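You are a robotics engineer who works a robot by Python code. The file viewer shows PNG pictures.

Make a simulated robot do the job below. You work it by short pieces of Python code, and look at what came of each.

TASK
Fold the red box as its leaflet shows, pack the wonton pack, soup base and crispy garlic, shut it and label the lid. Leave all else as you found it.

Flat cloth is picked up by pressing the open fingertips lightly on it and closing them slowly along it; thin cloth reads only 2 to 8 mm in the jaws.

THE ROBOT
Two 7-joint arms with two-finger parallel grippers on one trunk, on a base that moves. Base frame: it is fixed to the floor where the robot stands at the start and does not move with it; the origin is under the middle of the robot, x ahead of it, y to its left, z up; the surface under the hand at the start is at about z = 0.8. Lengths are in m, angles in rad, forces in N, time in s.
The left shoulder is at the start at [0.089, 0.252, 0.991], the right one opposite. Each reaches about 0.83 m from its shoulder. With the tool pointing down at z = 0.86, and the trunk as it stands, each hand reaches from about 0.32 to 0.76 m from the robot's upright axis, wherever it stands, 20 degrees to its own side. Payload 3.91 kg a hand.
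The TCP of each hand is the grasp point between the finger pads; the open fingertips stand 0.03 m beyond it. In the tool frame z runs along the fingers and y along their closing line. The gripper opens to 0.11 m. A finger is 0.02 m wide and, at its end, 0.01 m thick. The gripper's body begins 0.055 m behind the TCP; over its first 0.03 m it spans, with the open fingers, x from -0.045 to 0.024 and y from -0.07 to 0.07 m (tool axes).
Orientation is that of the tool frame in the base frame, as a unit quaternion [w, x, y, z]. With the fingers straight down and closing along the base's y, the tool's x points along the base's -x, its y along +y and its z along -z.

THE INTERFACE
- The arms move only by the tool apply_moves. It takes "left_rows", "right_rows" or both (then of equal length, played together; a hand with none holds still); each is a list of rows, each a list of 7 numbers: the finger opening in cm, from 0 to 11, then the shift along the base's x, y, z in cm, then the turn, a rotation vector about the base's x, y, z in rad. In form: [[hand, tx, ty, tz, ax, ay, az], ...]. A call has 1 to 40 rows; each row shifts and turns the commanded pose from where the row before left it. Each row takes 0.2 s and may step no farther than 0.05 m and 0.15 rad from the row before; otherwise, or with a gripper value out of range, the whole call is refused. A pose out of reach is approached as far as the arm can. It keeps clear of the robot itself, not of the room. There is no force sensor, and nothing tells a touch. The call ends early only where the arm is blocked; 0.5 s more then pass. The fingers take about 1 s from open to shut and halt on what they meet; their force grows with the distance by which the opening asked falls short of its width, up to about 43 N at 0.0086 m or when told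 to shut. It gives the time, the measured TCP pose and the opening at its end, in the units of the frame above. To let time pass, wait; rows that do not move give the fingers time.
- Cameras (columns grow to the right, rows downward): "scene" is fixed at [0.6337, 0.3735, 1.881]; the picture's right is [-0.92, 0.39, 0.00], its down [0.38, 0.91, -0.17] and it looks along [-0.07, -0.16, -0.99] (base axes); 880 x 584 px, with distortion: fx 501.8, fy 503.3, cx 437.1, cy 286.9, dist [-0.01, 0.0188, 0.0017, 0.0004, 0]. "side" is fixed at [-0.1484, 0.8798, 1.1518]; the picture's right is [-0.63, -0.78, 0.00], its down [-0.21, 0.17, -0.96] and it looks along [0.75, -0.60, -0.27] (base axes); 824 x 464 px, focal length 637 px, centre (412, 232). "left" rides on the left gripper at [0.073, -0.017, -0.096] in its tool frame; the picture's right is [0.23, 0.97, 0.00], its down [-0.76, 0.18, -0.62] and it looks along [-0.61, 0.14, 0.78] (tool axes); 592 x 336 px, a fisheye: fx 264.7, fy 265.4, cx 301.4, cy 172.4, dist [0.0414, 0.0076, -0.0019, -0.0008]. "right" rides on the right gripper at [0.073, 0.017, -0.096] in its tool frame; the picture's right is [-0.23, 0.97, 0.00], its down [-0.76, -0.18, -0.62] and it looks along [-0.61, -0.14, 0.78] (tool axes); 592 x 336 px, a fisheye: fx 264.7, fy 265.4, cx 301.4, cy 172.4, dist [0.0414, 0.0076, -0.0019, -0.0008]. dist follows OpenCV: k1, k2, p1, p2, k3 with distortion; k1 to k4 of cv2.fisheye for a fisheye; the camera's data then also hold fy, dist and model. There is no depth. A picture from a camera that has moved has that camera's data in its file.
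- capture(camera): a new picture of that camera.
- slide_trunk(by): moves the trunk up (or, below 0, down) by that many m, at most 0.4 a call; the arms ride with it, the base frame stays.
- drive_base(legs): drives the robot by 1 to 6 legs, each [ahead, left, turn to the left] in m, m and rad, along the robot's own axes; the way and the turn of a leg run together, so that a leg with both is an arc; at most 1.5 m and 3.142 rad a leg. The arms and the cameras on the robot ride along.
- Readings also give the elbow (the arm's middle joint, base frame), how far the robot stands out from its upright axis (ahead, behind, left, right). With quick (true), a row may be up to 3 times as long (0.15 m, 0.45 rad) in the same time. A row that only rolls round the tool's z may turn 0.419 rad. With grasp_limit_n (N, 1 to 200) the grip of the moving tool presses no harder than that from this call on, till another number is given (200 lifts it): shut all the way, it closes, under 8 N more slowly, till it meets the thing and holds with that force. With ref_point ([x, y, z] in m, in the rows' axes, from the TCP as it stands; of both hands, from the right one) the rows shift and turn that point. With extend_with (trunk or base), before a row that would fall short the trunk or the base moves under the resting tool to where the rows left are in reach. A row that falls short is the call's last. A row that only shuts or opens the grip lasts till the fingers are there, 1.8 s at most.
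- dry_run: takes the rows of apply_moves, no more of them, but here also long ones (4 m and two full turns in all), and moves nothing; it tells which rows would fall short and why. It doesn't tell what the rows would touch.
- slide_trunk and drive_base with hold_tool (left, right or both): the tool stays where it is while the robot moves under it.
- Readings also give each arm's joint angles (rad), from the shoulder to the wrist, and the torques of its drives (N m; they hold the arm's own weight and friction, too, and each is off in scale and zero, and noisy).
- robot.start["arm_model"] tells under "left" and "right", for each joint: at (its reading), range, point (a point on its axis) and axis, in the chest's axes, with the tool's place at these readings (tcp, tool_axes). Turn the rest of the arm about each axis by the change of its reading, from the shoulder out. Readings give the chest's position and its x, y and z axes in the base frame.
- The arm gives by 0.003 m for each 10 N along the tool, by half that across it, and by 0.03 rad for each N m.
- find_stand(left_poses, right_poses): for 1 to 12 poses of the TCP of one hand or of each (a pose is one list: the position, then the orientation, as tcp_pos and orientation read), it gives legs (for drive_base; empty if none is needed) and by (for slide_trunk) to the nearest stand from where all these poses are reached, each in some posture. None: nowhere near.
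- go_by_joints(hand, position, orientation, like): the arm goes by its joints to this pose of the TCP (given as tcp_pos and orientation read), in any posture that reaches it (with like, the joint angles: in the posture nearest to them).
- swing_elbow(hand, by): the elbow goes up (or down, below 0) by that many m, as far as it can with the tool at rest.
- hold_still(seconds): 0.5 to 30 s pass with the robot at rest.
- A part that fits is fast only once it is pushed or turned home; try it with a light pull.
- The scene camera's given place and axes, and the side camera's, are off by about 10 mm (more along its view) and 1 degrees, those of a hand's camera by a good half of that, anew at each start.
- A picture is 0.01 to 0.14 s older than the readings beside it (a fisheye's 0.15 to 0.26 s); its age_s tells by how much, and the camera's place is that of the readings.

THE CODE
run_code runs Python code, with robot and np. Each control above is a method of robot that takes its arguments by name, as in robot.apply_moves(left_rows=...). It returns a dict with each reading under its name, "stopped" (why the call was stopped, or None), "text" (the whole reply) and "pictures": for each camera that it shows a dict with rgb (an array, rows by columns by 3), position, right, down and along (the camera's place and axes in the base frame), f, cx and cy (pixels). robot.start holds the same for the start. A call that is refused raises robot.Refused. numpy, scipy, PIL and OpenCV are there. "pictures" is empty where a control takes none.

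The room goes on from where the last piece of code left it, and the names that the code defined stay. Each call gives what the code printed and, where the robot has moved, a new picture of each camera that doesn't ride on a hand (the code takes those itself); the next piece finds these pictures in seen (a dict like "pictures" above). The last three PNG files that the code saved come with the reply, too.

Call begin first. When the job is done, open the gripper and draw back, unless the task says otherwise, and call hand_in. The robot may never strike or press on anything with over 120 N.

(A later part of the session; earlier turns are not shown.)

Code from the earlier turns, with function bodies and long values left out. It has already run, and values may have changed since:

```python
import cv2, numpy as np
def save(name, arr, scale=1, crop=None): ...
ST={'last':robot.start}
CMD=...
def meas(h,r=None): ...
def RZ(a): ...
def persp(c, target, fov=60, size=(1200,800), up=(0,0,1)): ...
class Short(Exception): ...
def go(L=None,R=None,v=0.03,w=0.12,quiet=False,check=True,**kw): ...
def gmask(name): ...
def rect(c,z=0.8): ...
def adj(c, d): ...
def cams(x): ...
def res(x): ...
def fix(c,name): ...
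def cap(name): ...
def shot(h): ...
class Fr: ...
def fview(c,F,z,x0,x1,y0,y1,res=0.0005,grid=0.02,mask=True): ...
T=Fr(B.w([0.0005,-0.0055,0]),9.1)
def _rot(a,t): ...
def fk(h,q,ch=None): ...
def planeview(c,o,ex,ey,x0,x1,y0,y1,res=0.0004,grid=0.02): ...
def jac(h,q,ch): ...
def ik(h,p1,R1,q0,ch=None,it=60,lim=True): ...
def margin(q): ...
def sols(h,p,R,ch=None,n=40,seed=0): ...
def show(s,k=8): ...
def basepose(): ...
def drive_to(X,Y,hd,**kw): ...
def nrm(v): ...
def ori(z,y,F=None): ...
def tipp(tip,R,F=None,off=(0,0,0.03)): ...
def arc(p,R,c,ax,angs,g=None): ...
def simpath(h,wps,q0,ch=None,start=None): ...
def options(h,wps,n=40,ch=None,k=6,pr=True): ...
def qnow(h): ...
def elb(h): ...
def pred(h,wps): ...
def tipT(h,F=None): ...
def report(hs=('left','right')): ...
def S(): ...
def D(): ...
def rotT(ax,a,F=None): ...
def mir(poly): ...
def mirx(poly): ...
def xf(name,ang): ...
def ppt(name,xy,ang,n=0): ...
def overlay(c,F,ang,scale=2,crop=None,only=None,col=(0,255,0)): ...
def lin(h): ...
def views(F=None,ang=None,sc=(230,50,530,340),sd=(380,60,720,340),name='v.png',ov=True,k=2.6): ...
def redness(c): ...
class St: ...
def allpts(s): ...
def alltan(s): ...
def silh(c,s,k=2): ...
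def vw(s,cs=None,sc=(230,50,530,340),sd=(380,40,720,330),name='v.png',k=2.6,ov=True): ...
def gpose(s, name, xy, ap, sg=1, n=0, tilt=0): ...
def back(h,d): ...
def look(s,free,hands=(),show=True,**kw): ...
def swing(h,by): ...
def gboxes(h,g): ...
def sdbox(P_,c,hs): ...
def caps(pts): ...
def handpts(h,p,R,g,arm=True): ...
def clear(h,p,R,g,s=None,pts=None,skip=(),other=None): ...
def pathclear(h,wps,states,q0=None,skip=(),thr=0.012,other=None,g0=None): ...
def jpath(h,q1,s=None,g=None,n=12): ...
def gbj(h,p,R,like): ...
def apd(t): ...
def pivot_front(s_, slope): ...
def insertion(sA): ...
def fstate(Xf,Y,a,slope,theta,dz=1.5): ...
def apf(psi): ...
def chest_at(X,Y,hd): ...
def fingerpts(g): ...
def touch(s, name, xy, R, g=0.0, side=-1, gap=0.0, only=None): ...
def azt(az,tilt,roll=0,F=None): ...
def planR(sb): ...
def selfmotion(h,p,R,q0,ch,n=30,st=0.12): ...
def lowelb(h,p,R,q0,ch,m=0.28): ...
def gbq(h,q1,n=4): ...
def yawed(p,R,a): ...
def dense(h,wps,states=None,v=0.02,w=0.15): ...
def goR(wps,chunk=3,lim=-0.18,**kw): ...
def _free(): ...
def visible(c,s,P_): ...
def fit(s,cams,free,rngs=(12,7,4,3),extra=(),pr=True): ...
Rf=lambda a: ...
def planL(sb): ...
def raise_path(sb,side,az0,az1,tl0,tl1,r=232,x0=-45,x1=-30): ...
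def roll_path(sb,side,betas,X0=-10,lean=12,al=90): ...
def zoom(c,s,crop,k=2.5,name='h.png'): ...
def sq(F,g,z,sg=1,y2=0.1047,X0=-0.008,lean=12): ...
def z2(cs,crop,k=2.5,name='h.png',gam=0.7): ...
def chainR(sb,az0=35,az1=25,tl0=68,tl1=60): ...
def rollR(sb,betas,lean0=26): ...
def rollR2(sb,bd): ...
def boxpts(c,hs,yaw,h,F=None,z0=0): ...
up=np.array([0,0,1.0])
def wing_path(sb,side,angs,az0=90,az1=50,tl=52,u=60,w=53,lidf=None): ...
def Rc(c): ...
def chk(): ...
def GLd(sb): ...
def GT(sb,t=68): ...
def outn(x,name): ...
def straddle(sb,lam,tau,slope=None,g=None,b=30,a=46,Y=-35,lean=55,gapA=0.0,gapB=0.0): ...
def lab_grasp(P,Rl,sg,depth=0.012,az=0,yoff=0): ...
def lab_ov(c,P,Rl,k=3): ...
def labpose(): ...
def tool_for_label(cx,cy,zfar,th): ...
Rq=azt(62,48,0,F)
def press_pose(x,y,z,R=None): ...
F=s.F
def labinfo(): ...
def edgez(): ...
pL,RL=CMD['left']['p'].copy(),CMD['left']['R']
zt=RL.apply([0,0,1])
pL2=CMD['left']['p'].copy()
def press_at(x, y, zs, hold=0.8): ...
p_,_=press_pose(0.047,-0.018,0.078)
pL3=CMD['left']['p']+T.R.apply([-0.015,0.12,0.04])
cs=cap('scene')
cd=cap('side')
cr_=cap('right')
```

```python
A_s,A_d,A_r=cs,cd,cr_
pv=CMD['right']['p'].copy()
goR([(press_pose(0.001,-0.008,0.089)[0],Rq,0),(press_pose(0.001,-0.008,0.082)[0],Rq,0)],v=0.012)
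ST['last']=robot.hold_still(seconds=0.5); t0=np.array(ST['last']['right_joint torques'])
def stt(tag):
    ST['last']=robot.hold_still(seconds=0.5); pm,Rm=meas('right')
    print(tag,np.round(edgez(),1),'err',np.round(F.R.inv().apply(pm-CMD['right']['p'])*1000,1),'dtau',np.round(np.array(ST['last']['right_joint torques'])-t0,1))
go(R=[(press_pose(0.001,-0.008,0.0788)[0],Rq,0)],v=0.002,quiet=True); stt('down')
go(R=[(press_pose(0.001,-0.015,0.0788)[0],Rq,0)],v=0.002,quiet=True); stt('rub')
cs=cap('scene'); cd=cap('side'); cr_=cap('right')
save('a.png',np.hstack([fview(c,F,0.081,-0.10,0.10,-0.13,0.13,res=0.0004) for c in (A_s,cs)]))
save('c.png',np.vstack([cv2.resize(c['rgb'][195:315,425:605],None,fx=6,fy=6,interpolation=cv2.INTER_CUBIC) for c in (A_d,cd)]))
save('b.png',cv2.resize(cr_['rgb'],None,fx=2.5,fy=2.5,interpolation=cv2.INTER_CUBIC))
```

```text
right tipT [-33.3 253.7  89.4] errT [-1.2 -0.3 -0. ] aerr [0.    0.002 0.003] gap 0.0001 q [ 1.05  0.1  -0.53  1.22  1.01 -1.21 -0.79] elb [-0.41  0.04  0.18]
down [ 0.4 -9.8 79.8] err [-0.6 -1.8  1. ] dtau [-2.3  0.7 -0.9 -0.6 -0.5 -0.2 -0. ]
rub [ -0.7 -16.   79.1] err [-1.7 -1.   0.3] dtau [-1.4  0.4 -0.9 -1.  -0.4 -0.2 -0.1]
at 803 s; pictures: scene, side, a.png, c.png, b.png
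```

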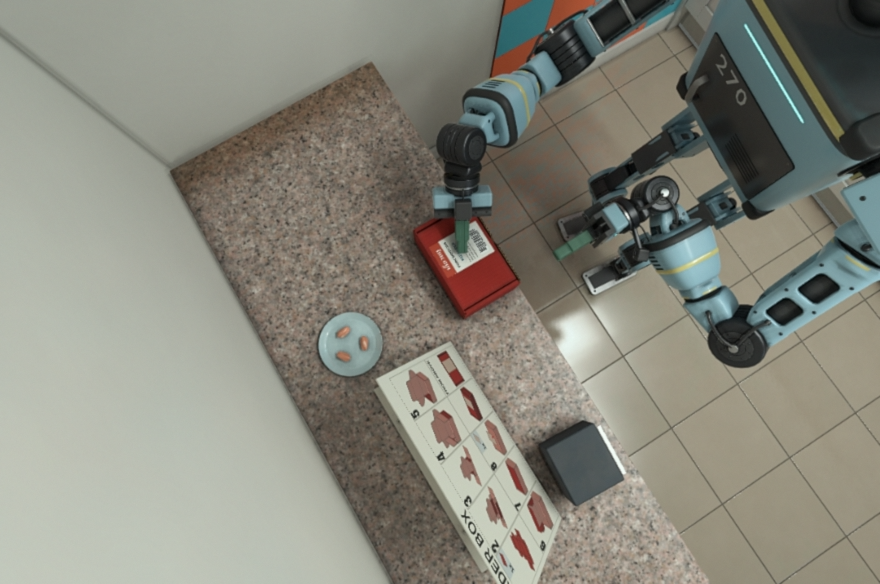

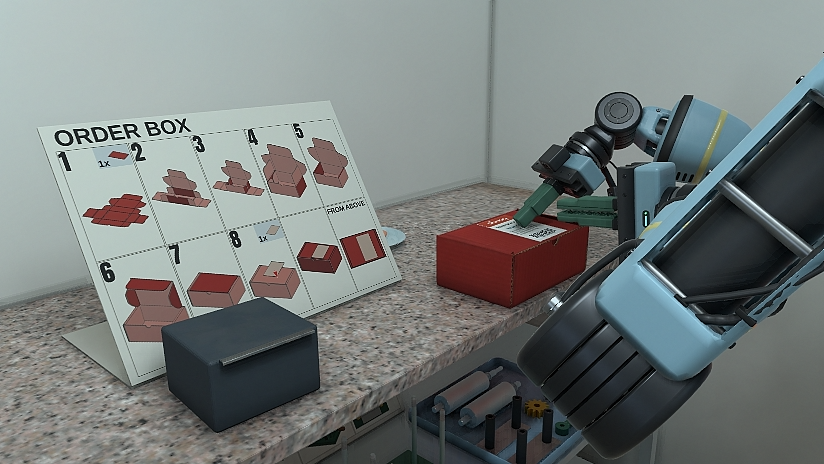

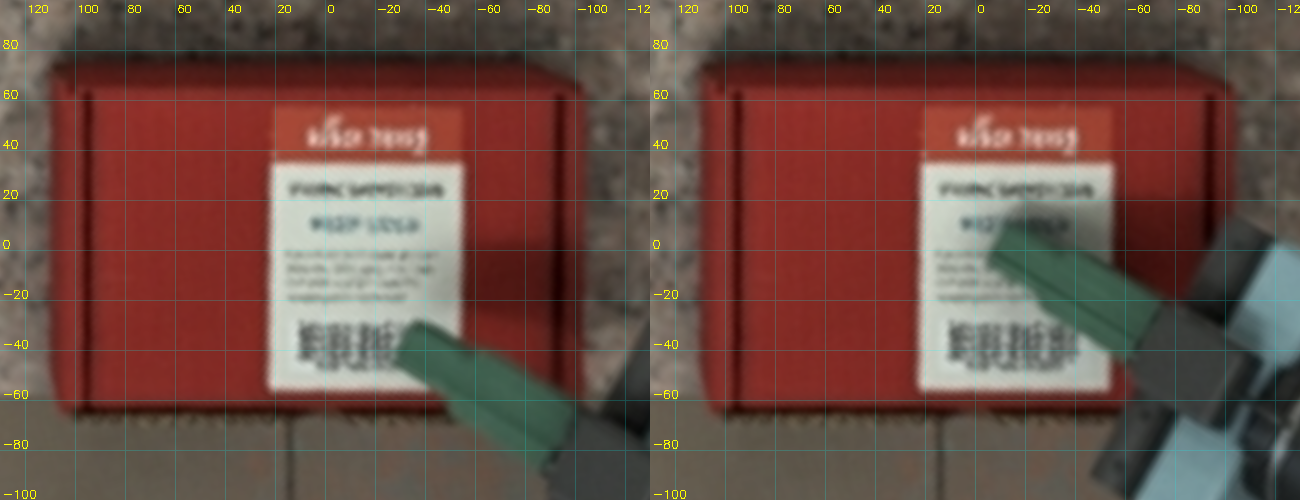

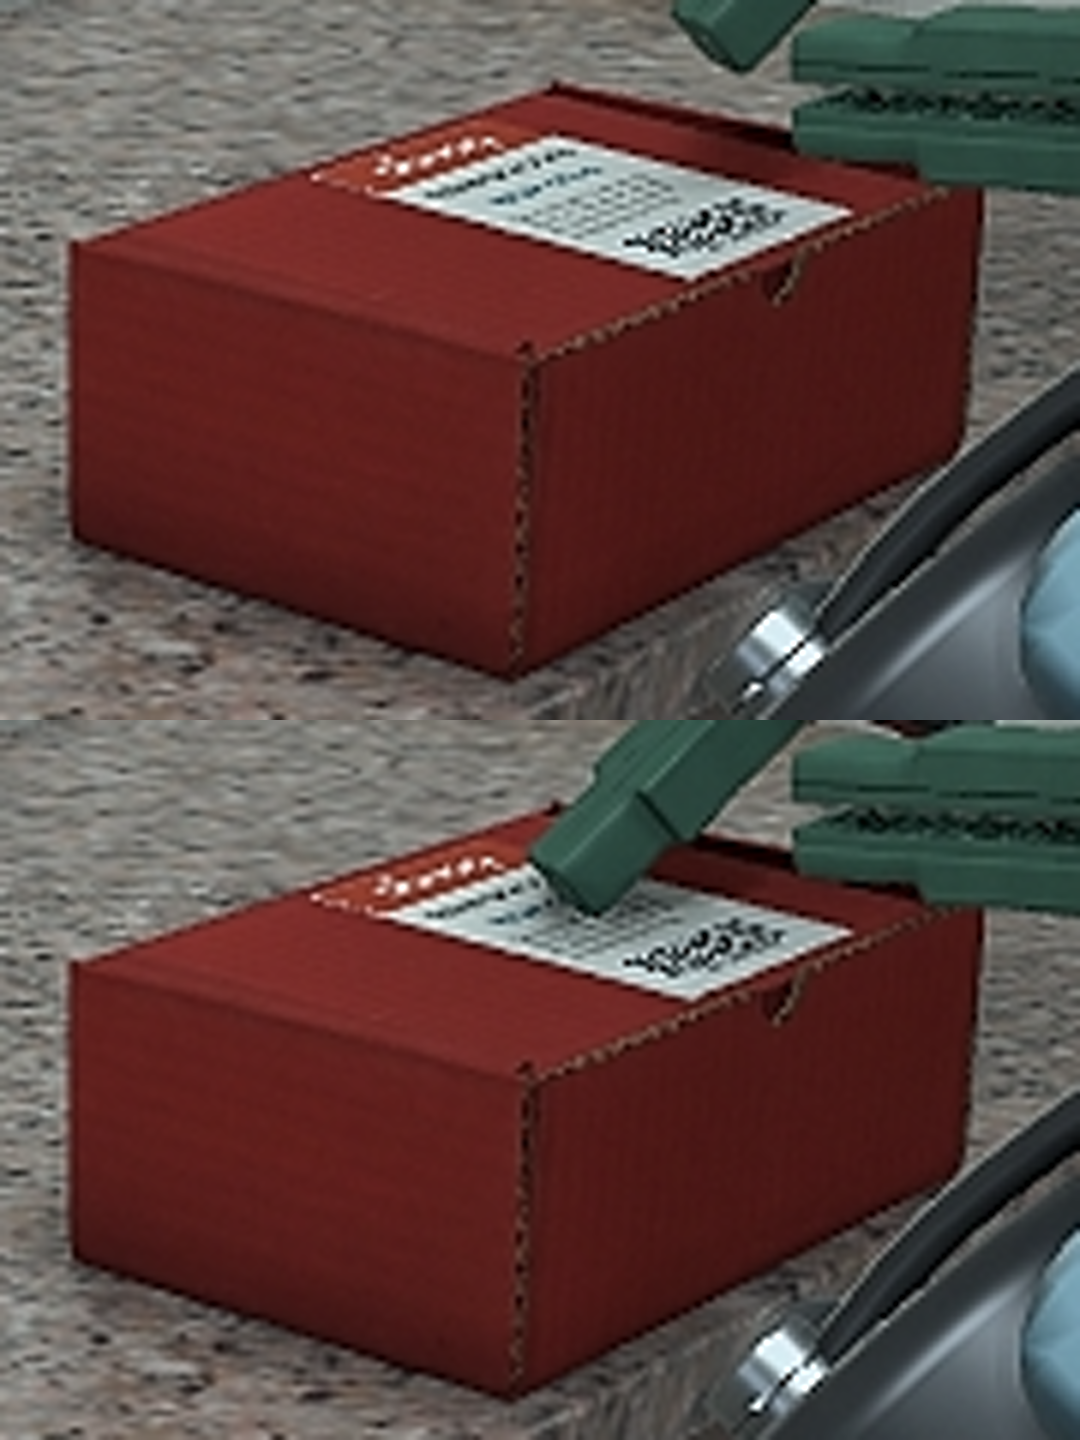

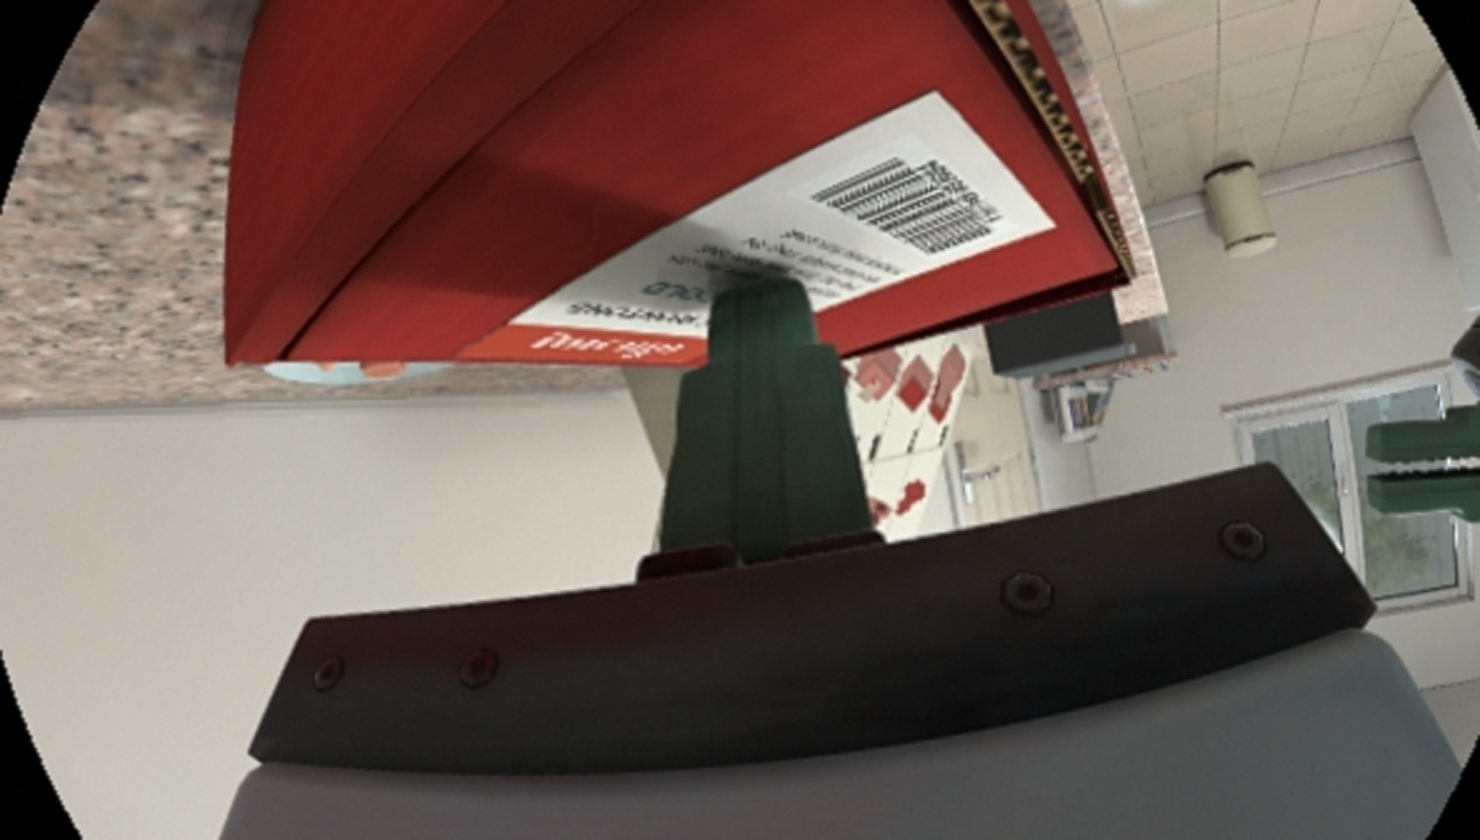

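```python
go(R=[(press_pose(0.001,-0.015,0.095)[0],Rq,0)],v=0.006,quiet=True)
goR([(press_pose(0.0,-0.03,0.13)[0],Rq,0),(press_pose(-0.05,-0.09,0.19)[0],Rq,0)],v=0.02)
go(L=[(CMD['left']['p'],RL,8)],R=[(CMD['right']['p'],Rq,8)])
ST['last']=robot.hold_still(seconds=5.0); report()
cs=cap('scene'); cd=cap('side'); cr_=cap('right')
c0=robot.start['pictures']['scene']['rgb']; d0=robot.start['pictures']['side']['rgb']
save('a.png',np.hstack([c0[60:584,150:720],cs['rgb'][60:584,150:720],cv2.absdiff(c0,cs['rgb'])[60:584,150:720]]))
save('b.png',np.vstack([d0,cd['rgb']]))
save('c.png',cv2.resize(cr_['rgb'],None,fx=2.5,fy=2.5,interpolation=cv2.INTER_CUBIC))
```

```text
right tipT [-86.7 172.6 196.3] errT [-1.8 -0.6 -1. ] aerr [-0.003  0.001 -0.001] gap 0.0001 q [ 1.04  0.32 -0.41  1.61  1.14 -1.48 -0.6 ] elb [-0.43 -0.04  0.2 ]
left tipT [-165.4  361.5  153.5] errT [ 3.1 -1.7 -0.4] aerr [ 0.002 -0.004 -0.004] gap 0.0803 q [ 0.84  0.43 -1.37  2.11 -0.84 -1.64 -0.19] elb [-0.38  0.67  0.15]
right tipT [-86.8 172.2 196.5] errT [-1.9 -1.  -0.8] aerr [-0.002  0.002  0.001] gap 0.0797 q [ 1.04  0.32 -0.4   1.61  1.14 -1.48 -0.6 ] elb [-0.43 -0.04  0.2 ]
left tipT [-165.4  361.6  153.5] errT [ 3.1 -1.7 -0.4] aerr [ 0.004 -0.004 -0.002] gap 0.0803 q [ 0.84  0.43 -1.37  2.11 -0.84 -1.64 -0.19] elb [-0.38  0.67  0.15]
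right tipT [-86.8 172.2 196.4] errT [-1.9 -1.  -0.9] aerr [-0.002  0.002  0.001] gap 0.0797 q [ 1.04  0.32 -0.4   1.61  1.14 -1.48 -0.6 ] elb [-0.43 -0.04  0.2 ]
at 812 s; pictures: scene, side, a.png, b.png, c.png
```

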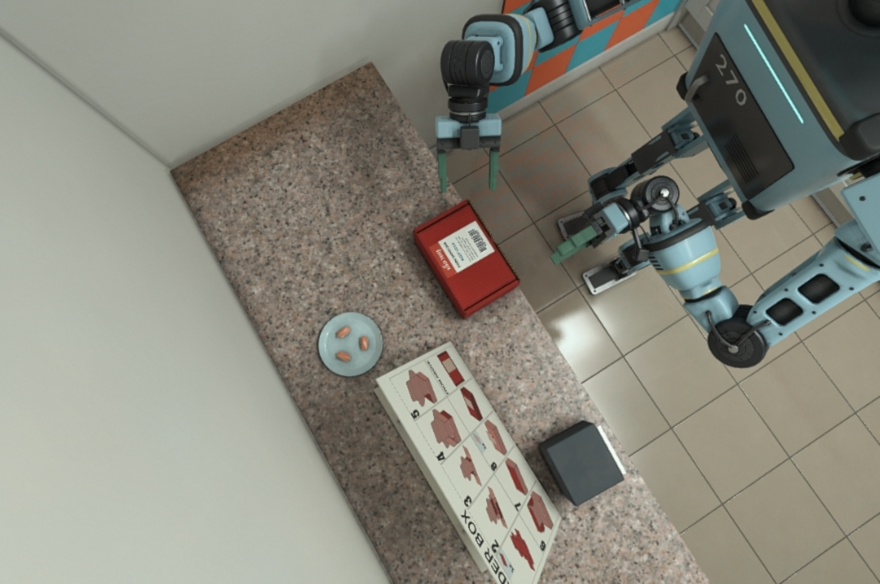

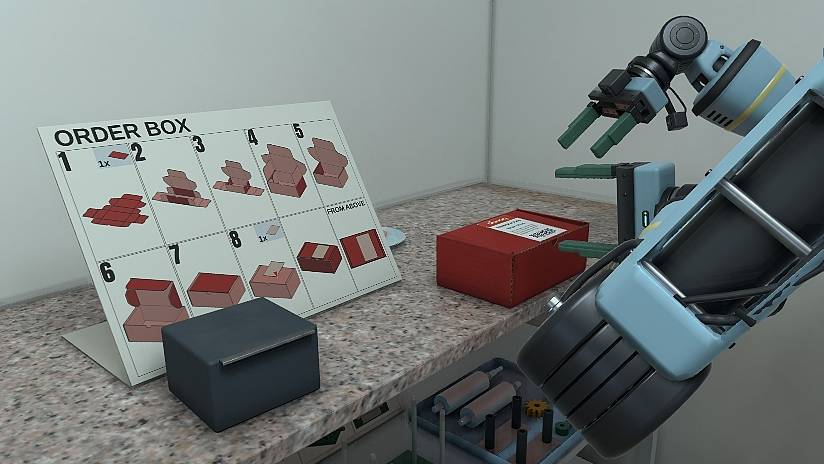

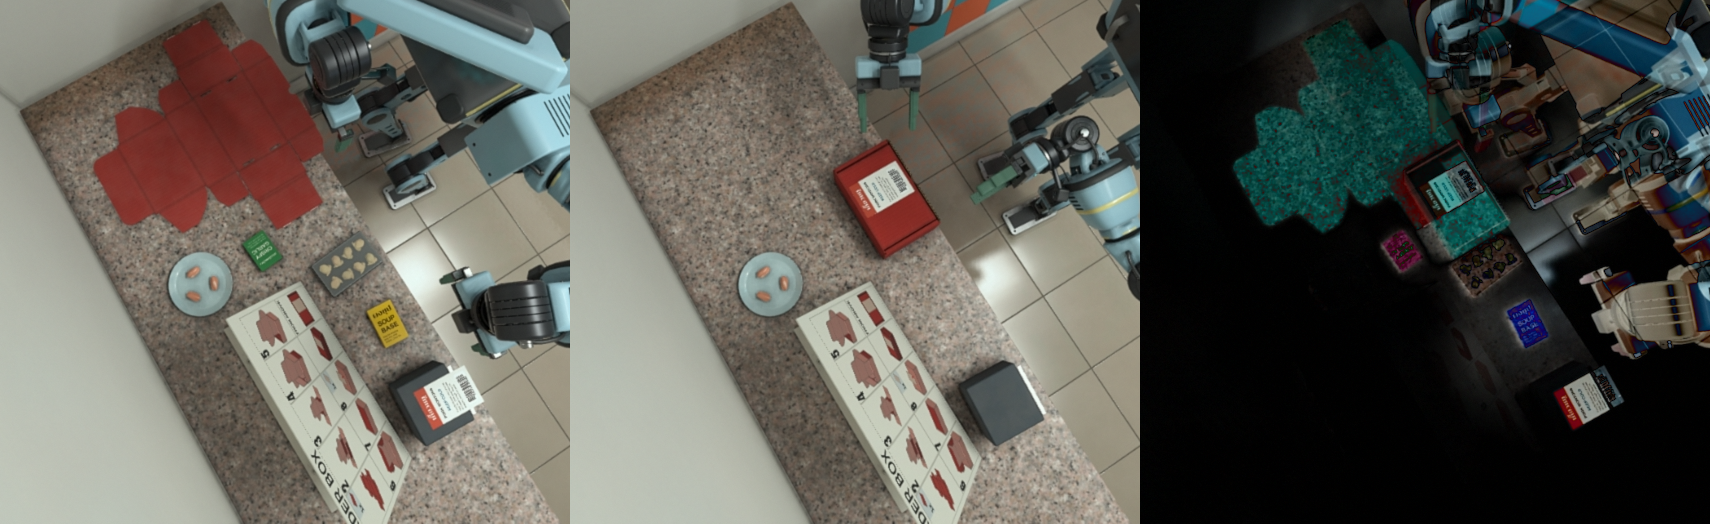

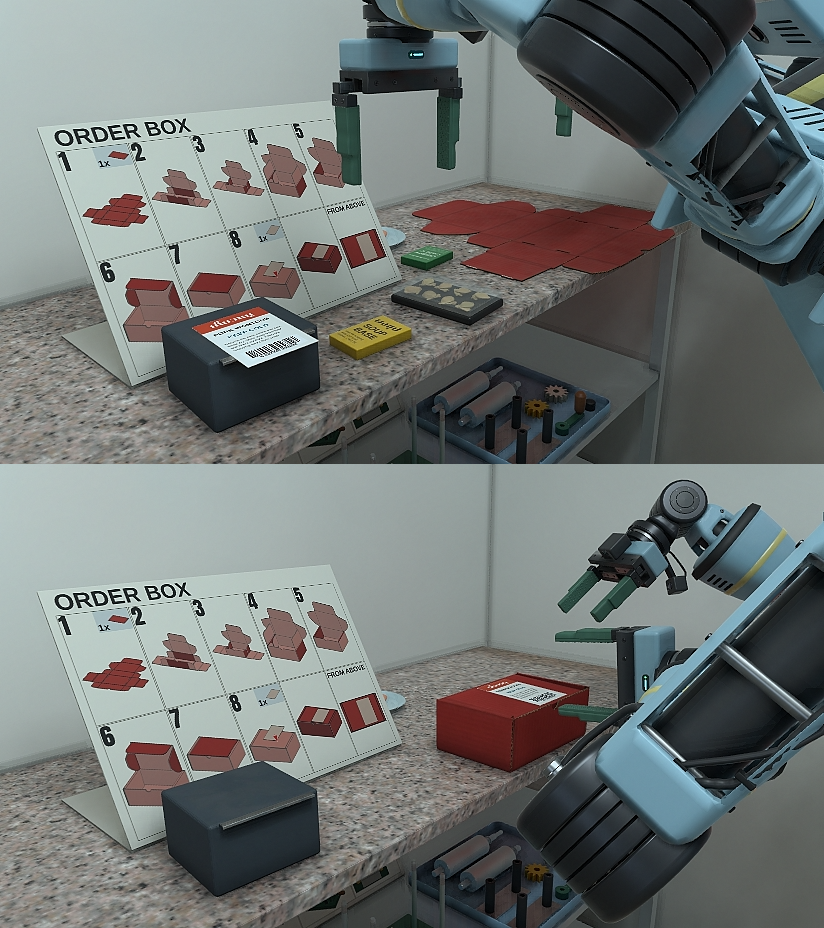

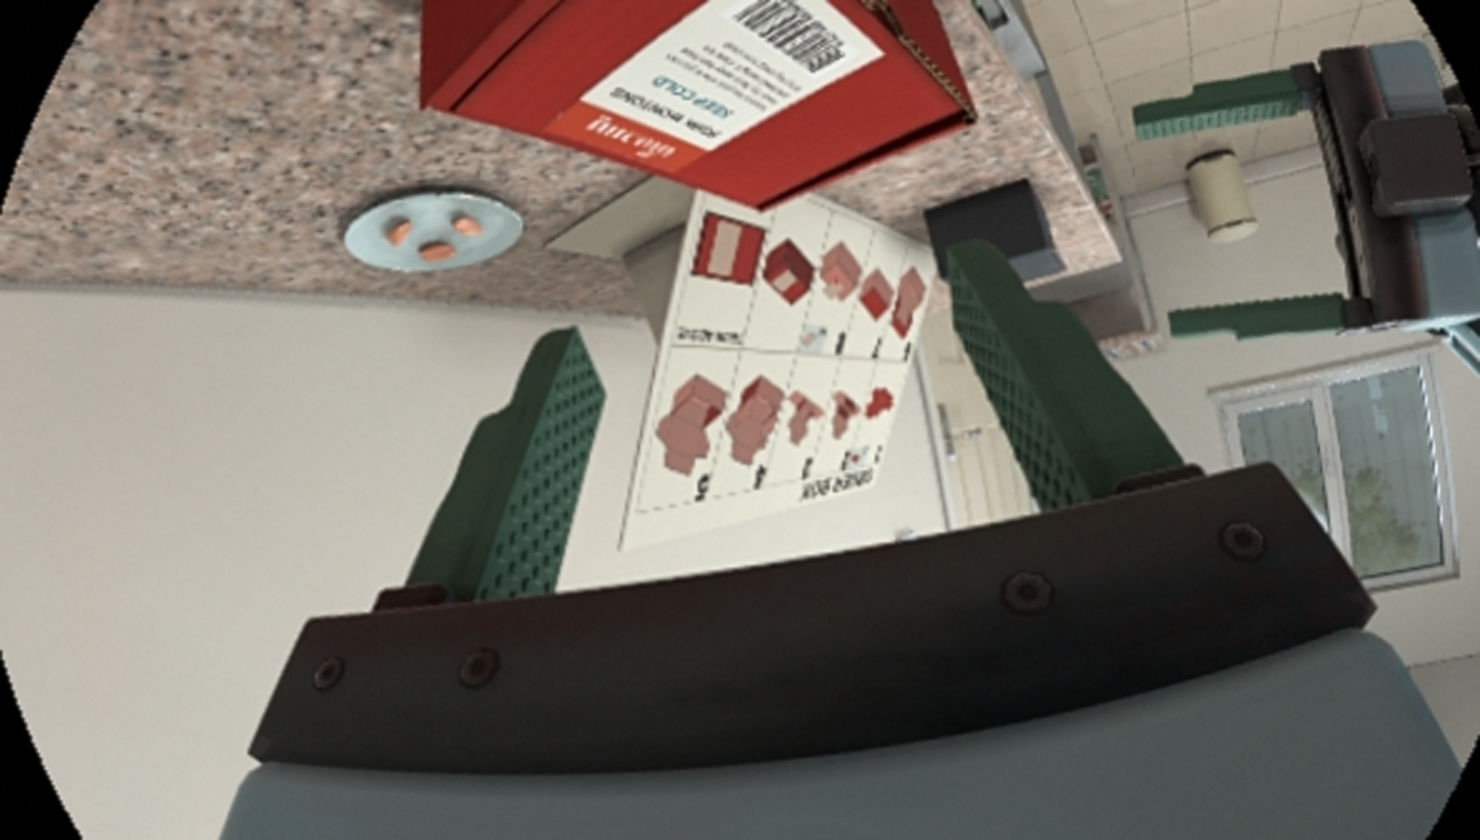

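```python
go(L=[(CMD['left']['p']+T.R.apply([-0.02,0.0,0.08]),RL,8)],v=0.02)
goR([(CMD['right']['p']+T.R.apply([-0.04,0.0,0.05]),Rq,8)],v=0.02)
ST['last']=robot.hold_still(seconds=10.0); report()
cs=cap('scene'); cd=cap('side')
save('a.png',fview(cs,F,0.081,-0.12,0.12,-0.16,0.16,res=0.0004))
save('c.png',cv2.resize(cd['rgb'][195:315,425:605],None,fx=6,fy=6,interpolation=cv2.INTER_CUBIC))
```

```text
left tipT [-186.1  363.7  232.4] errT [ 2.4  0.5 -1.5] aerr [ 0.003 -0.003 -0.003] gap 0.0803 q [ 0.83  0.36 -1.25  2.32 -0.83 -1.74 -0.47] elb [-0.38  0.65  0.14]
right tipT [-126.7  173.2  246.5] errT [-1.7  0.  -0.8] aerr [-0.001  0.002 -0.   ] gap 0.0797 q [ 1.05  0.37 -0.37  1.81  1.18 -1.59 -0.44] elb [-0.43 -0.05  0.2 ]
left tipT [-185.9  363.7  232.2] errT [ 2.6  0.5 -1.7] aerr [ 0.003 -0.003 -0.003] gap 0.0803 q [ 0.83  0.36 -1.25  2.32 -0.83 -1.74 -0.46] elb [-0.38  0.65  0.14]
right tipT [-126.6  173.3  246.4] errT [-1.6  0.1 -0.9] aerr [-0.002  0.002  0.001] gap 0.0797 q [ 1.05  0.37 -0.37  1.81  1.18 -1.59 -0.44] elb [-0.43 -0.05  0.2 ]
at 825 s; pictures: scene, side, a.png, c.png
```

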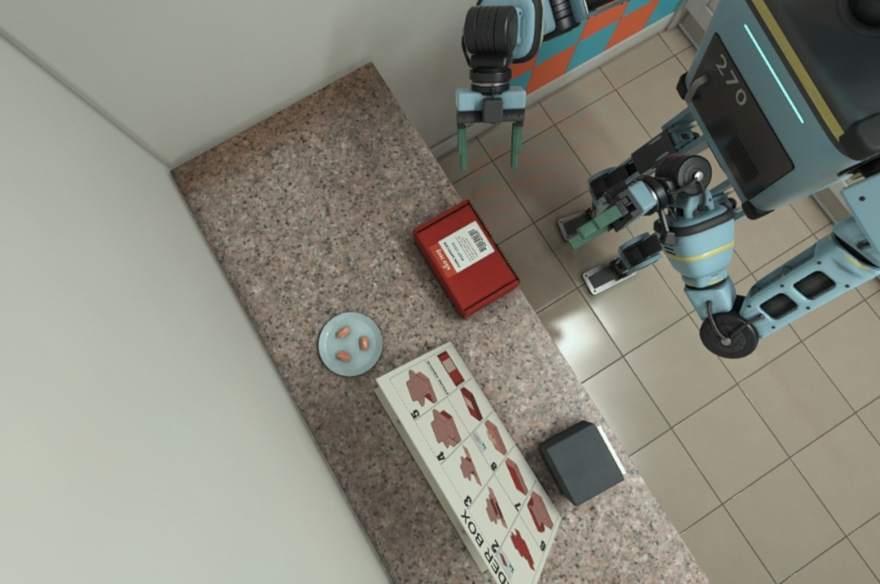

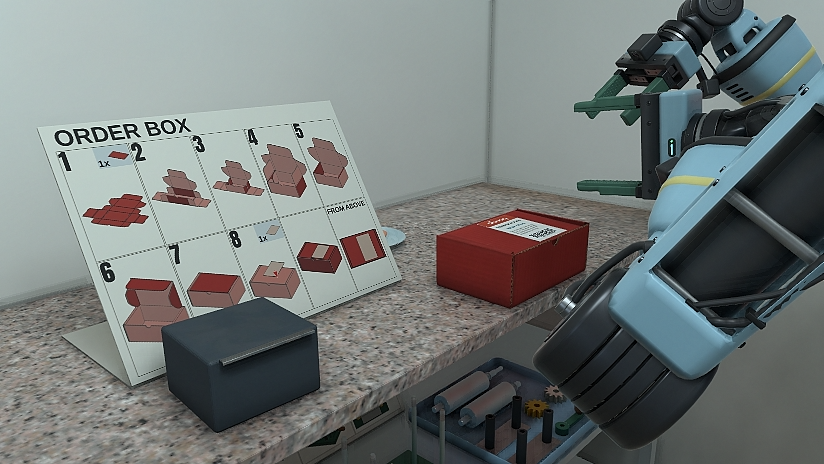

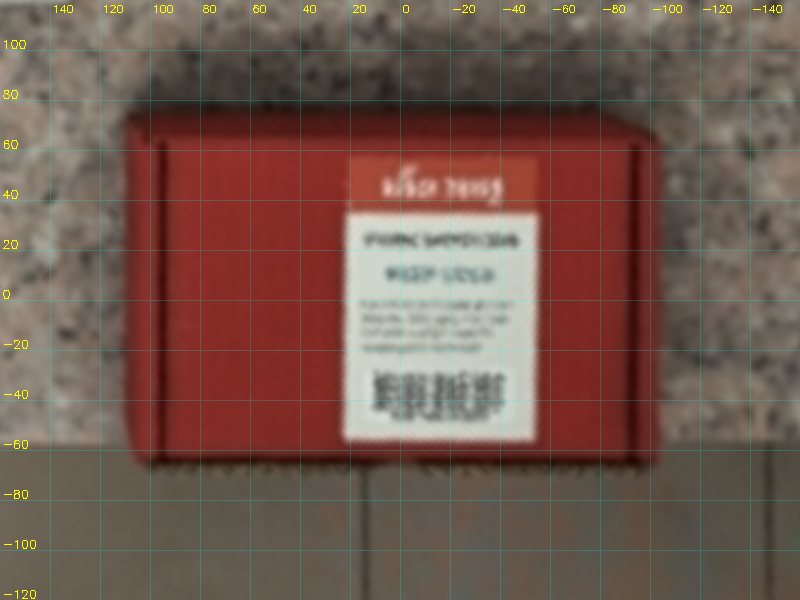

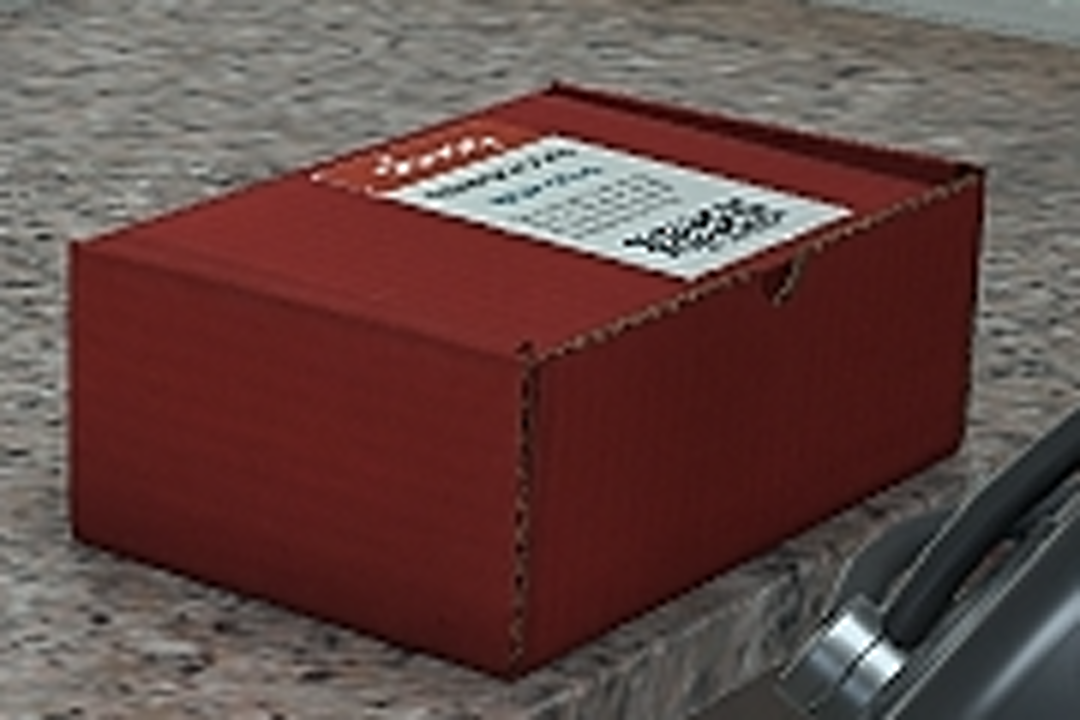

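Request:
hand_in()

```text
Handed in.
```

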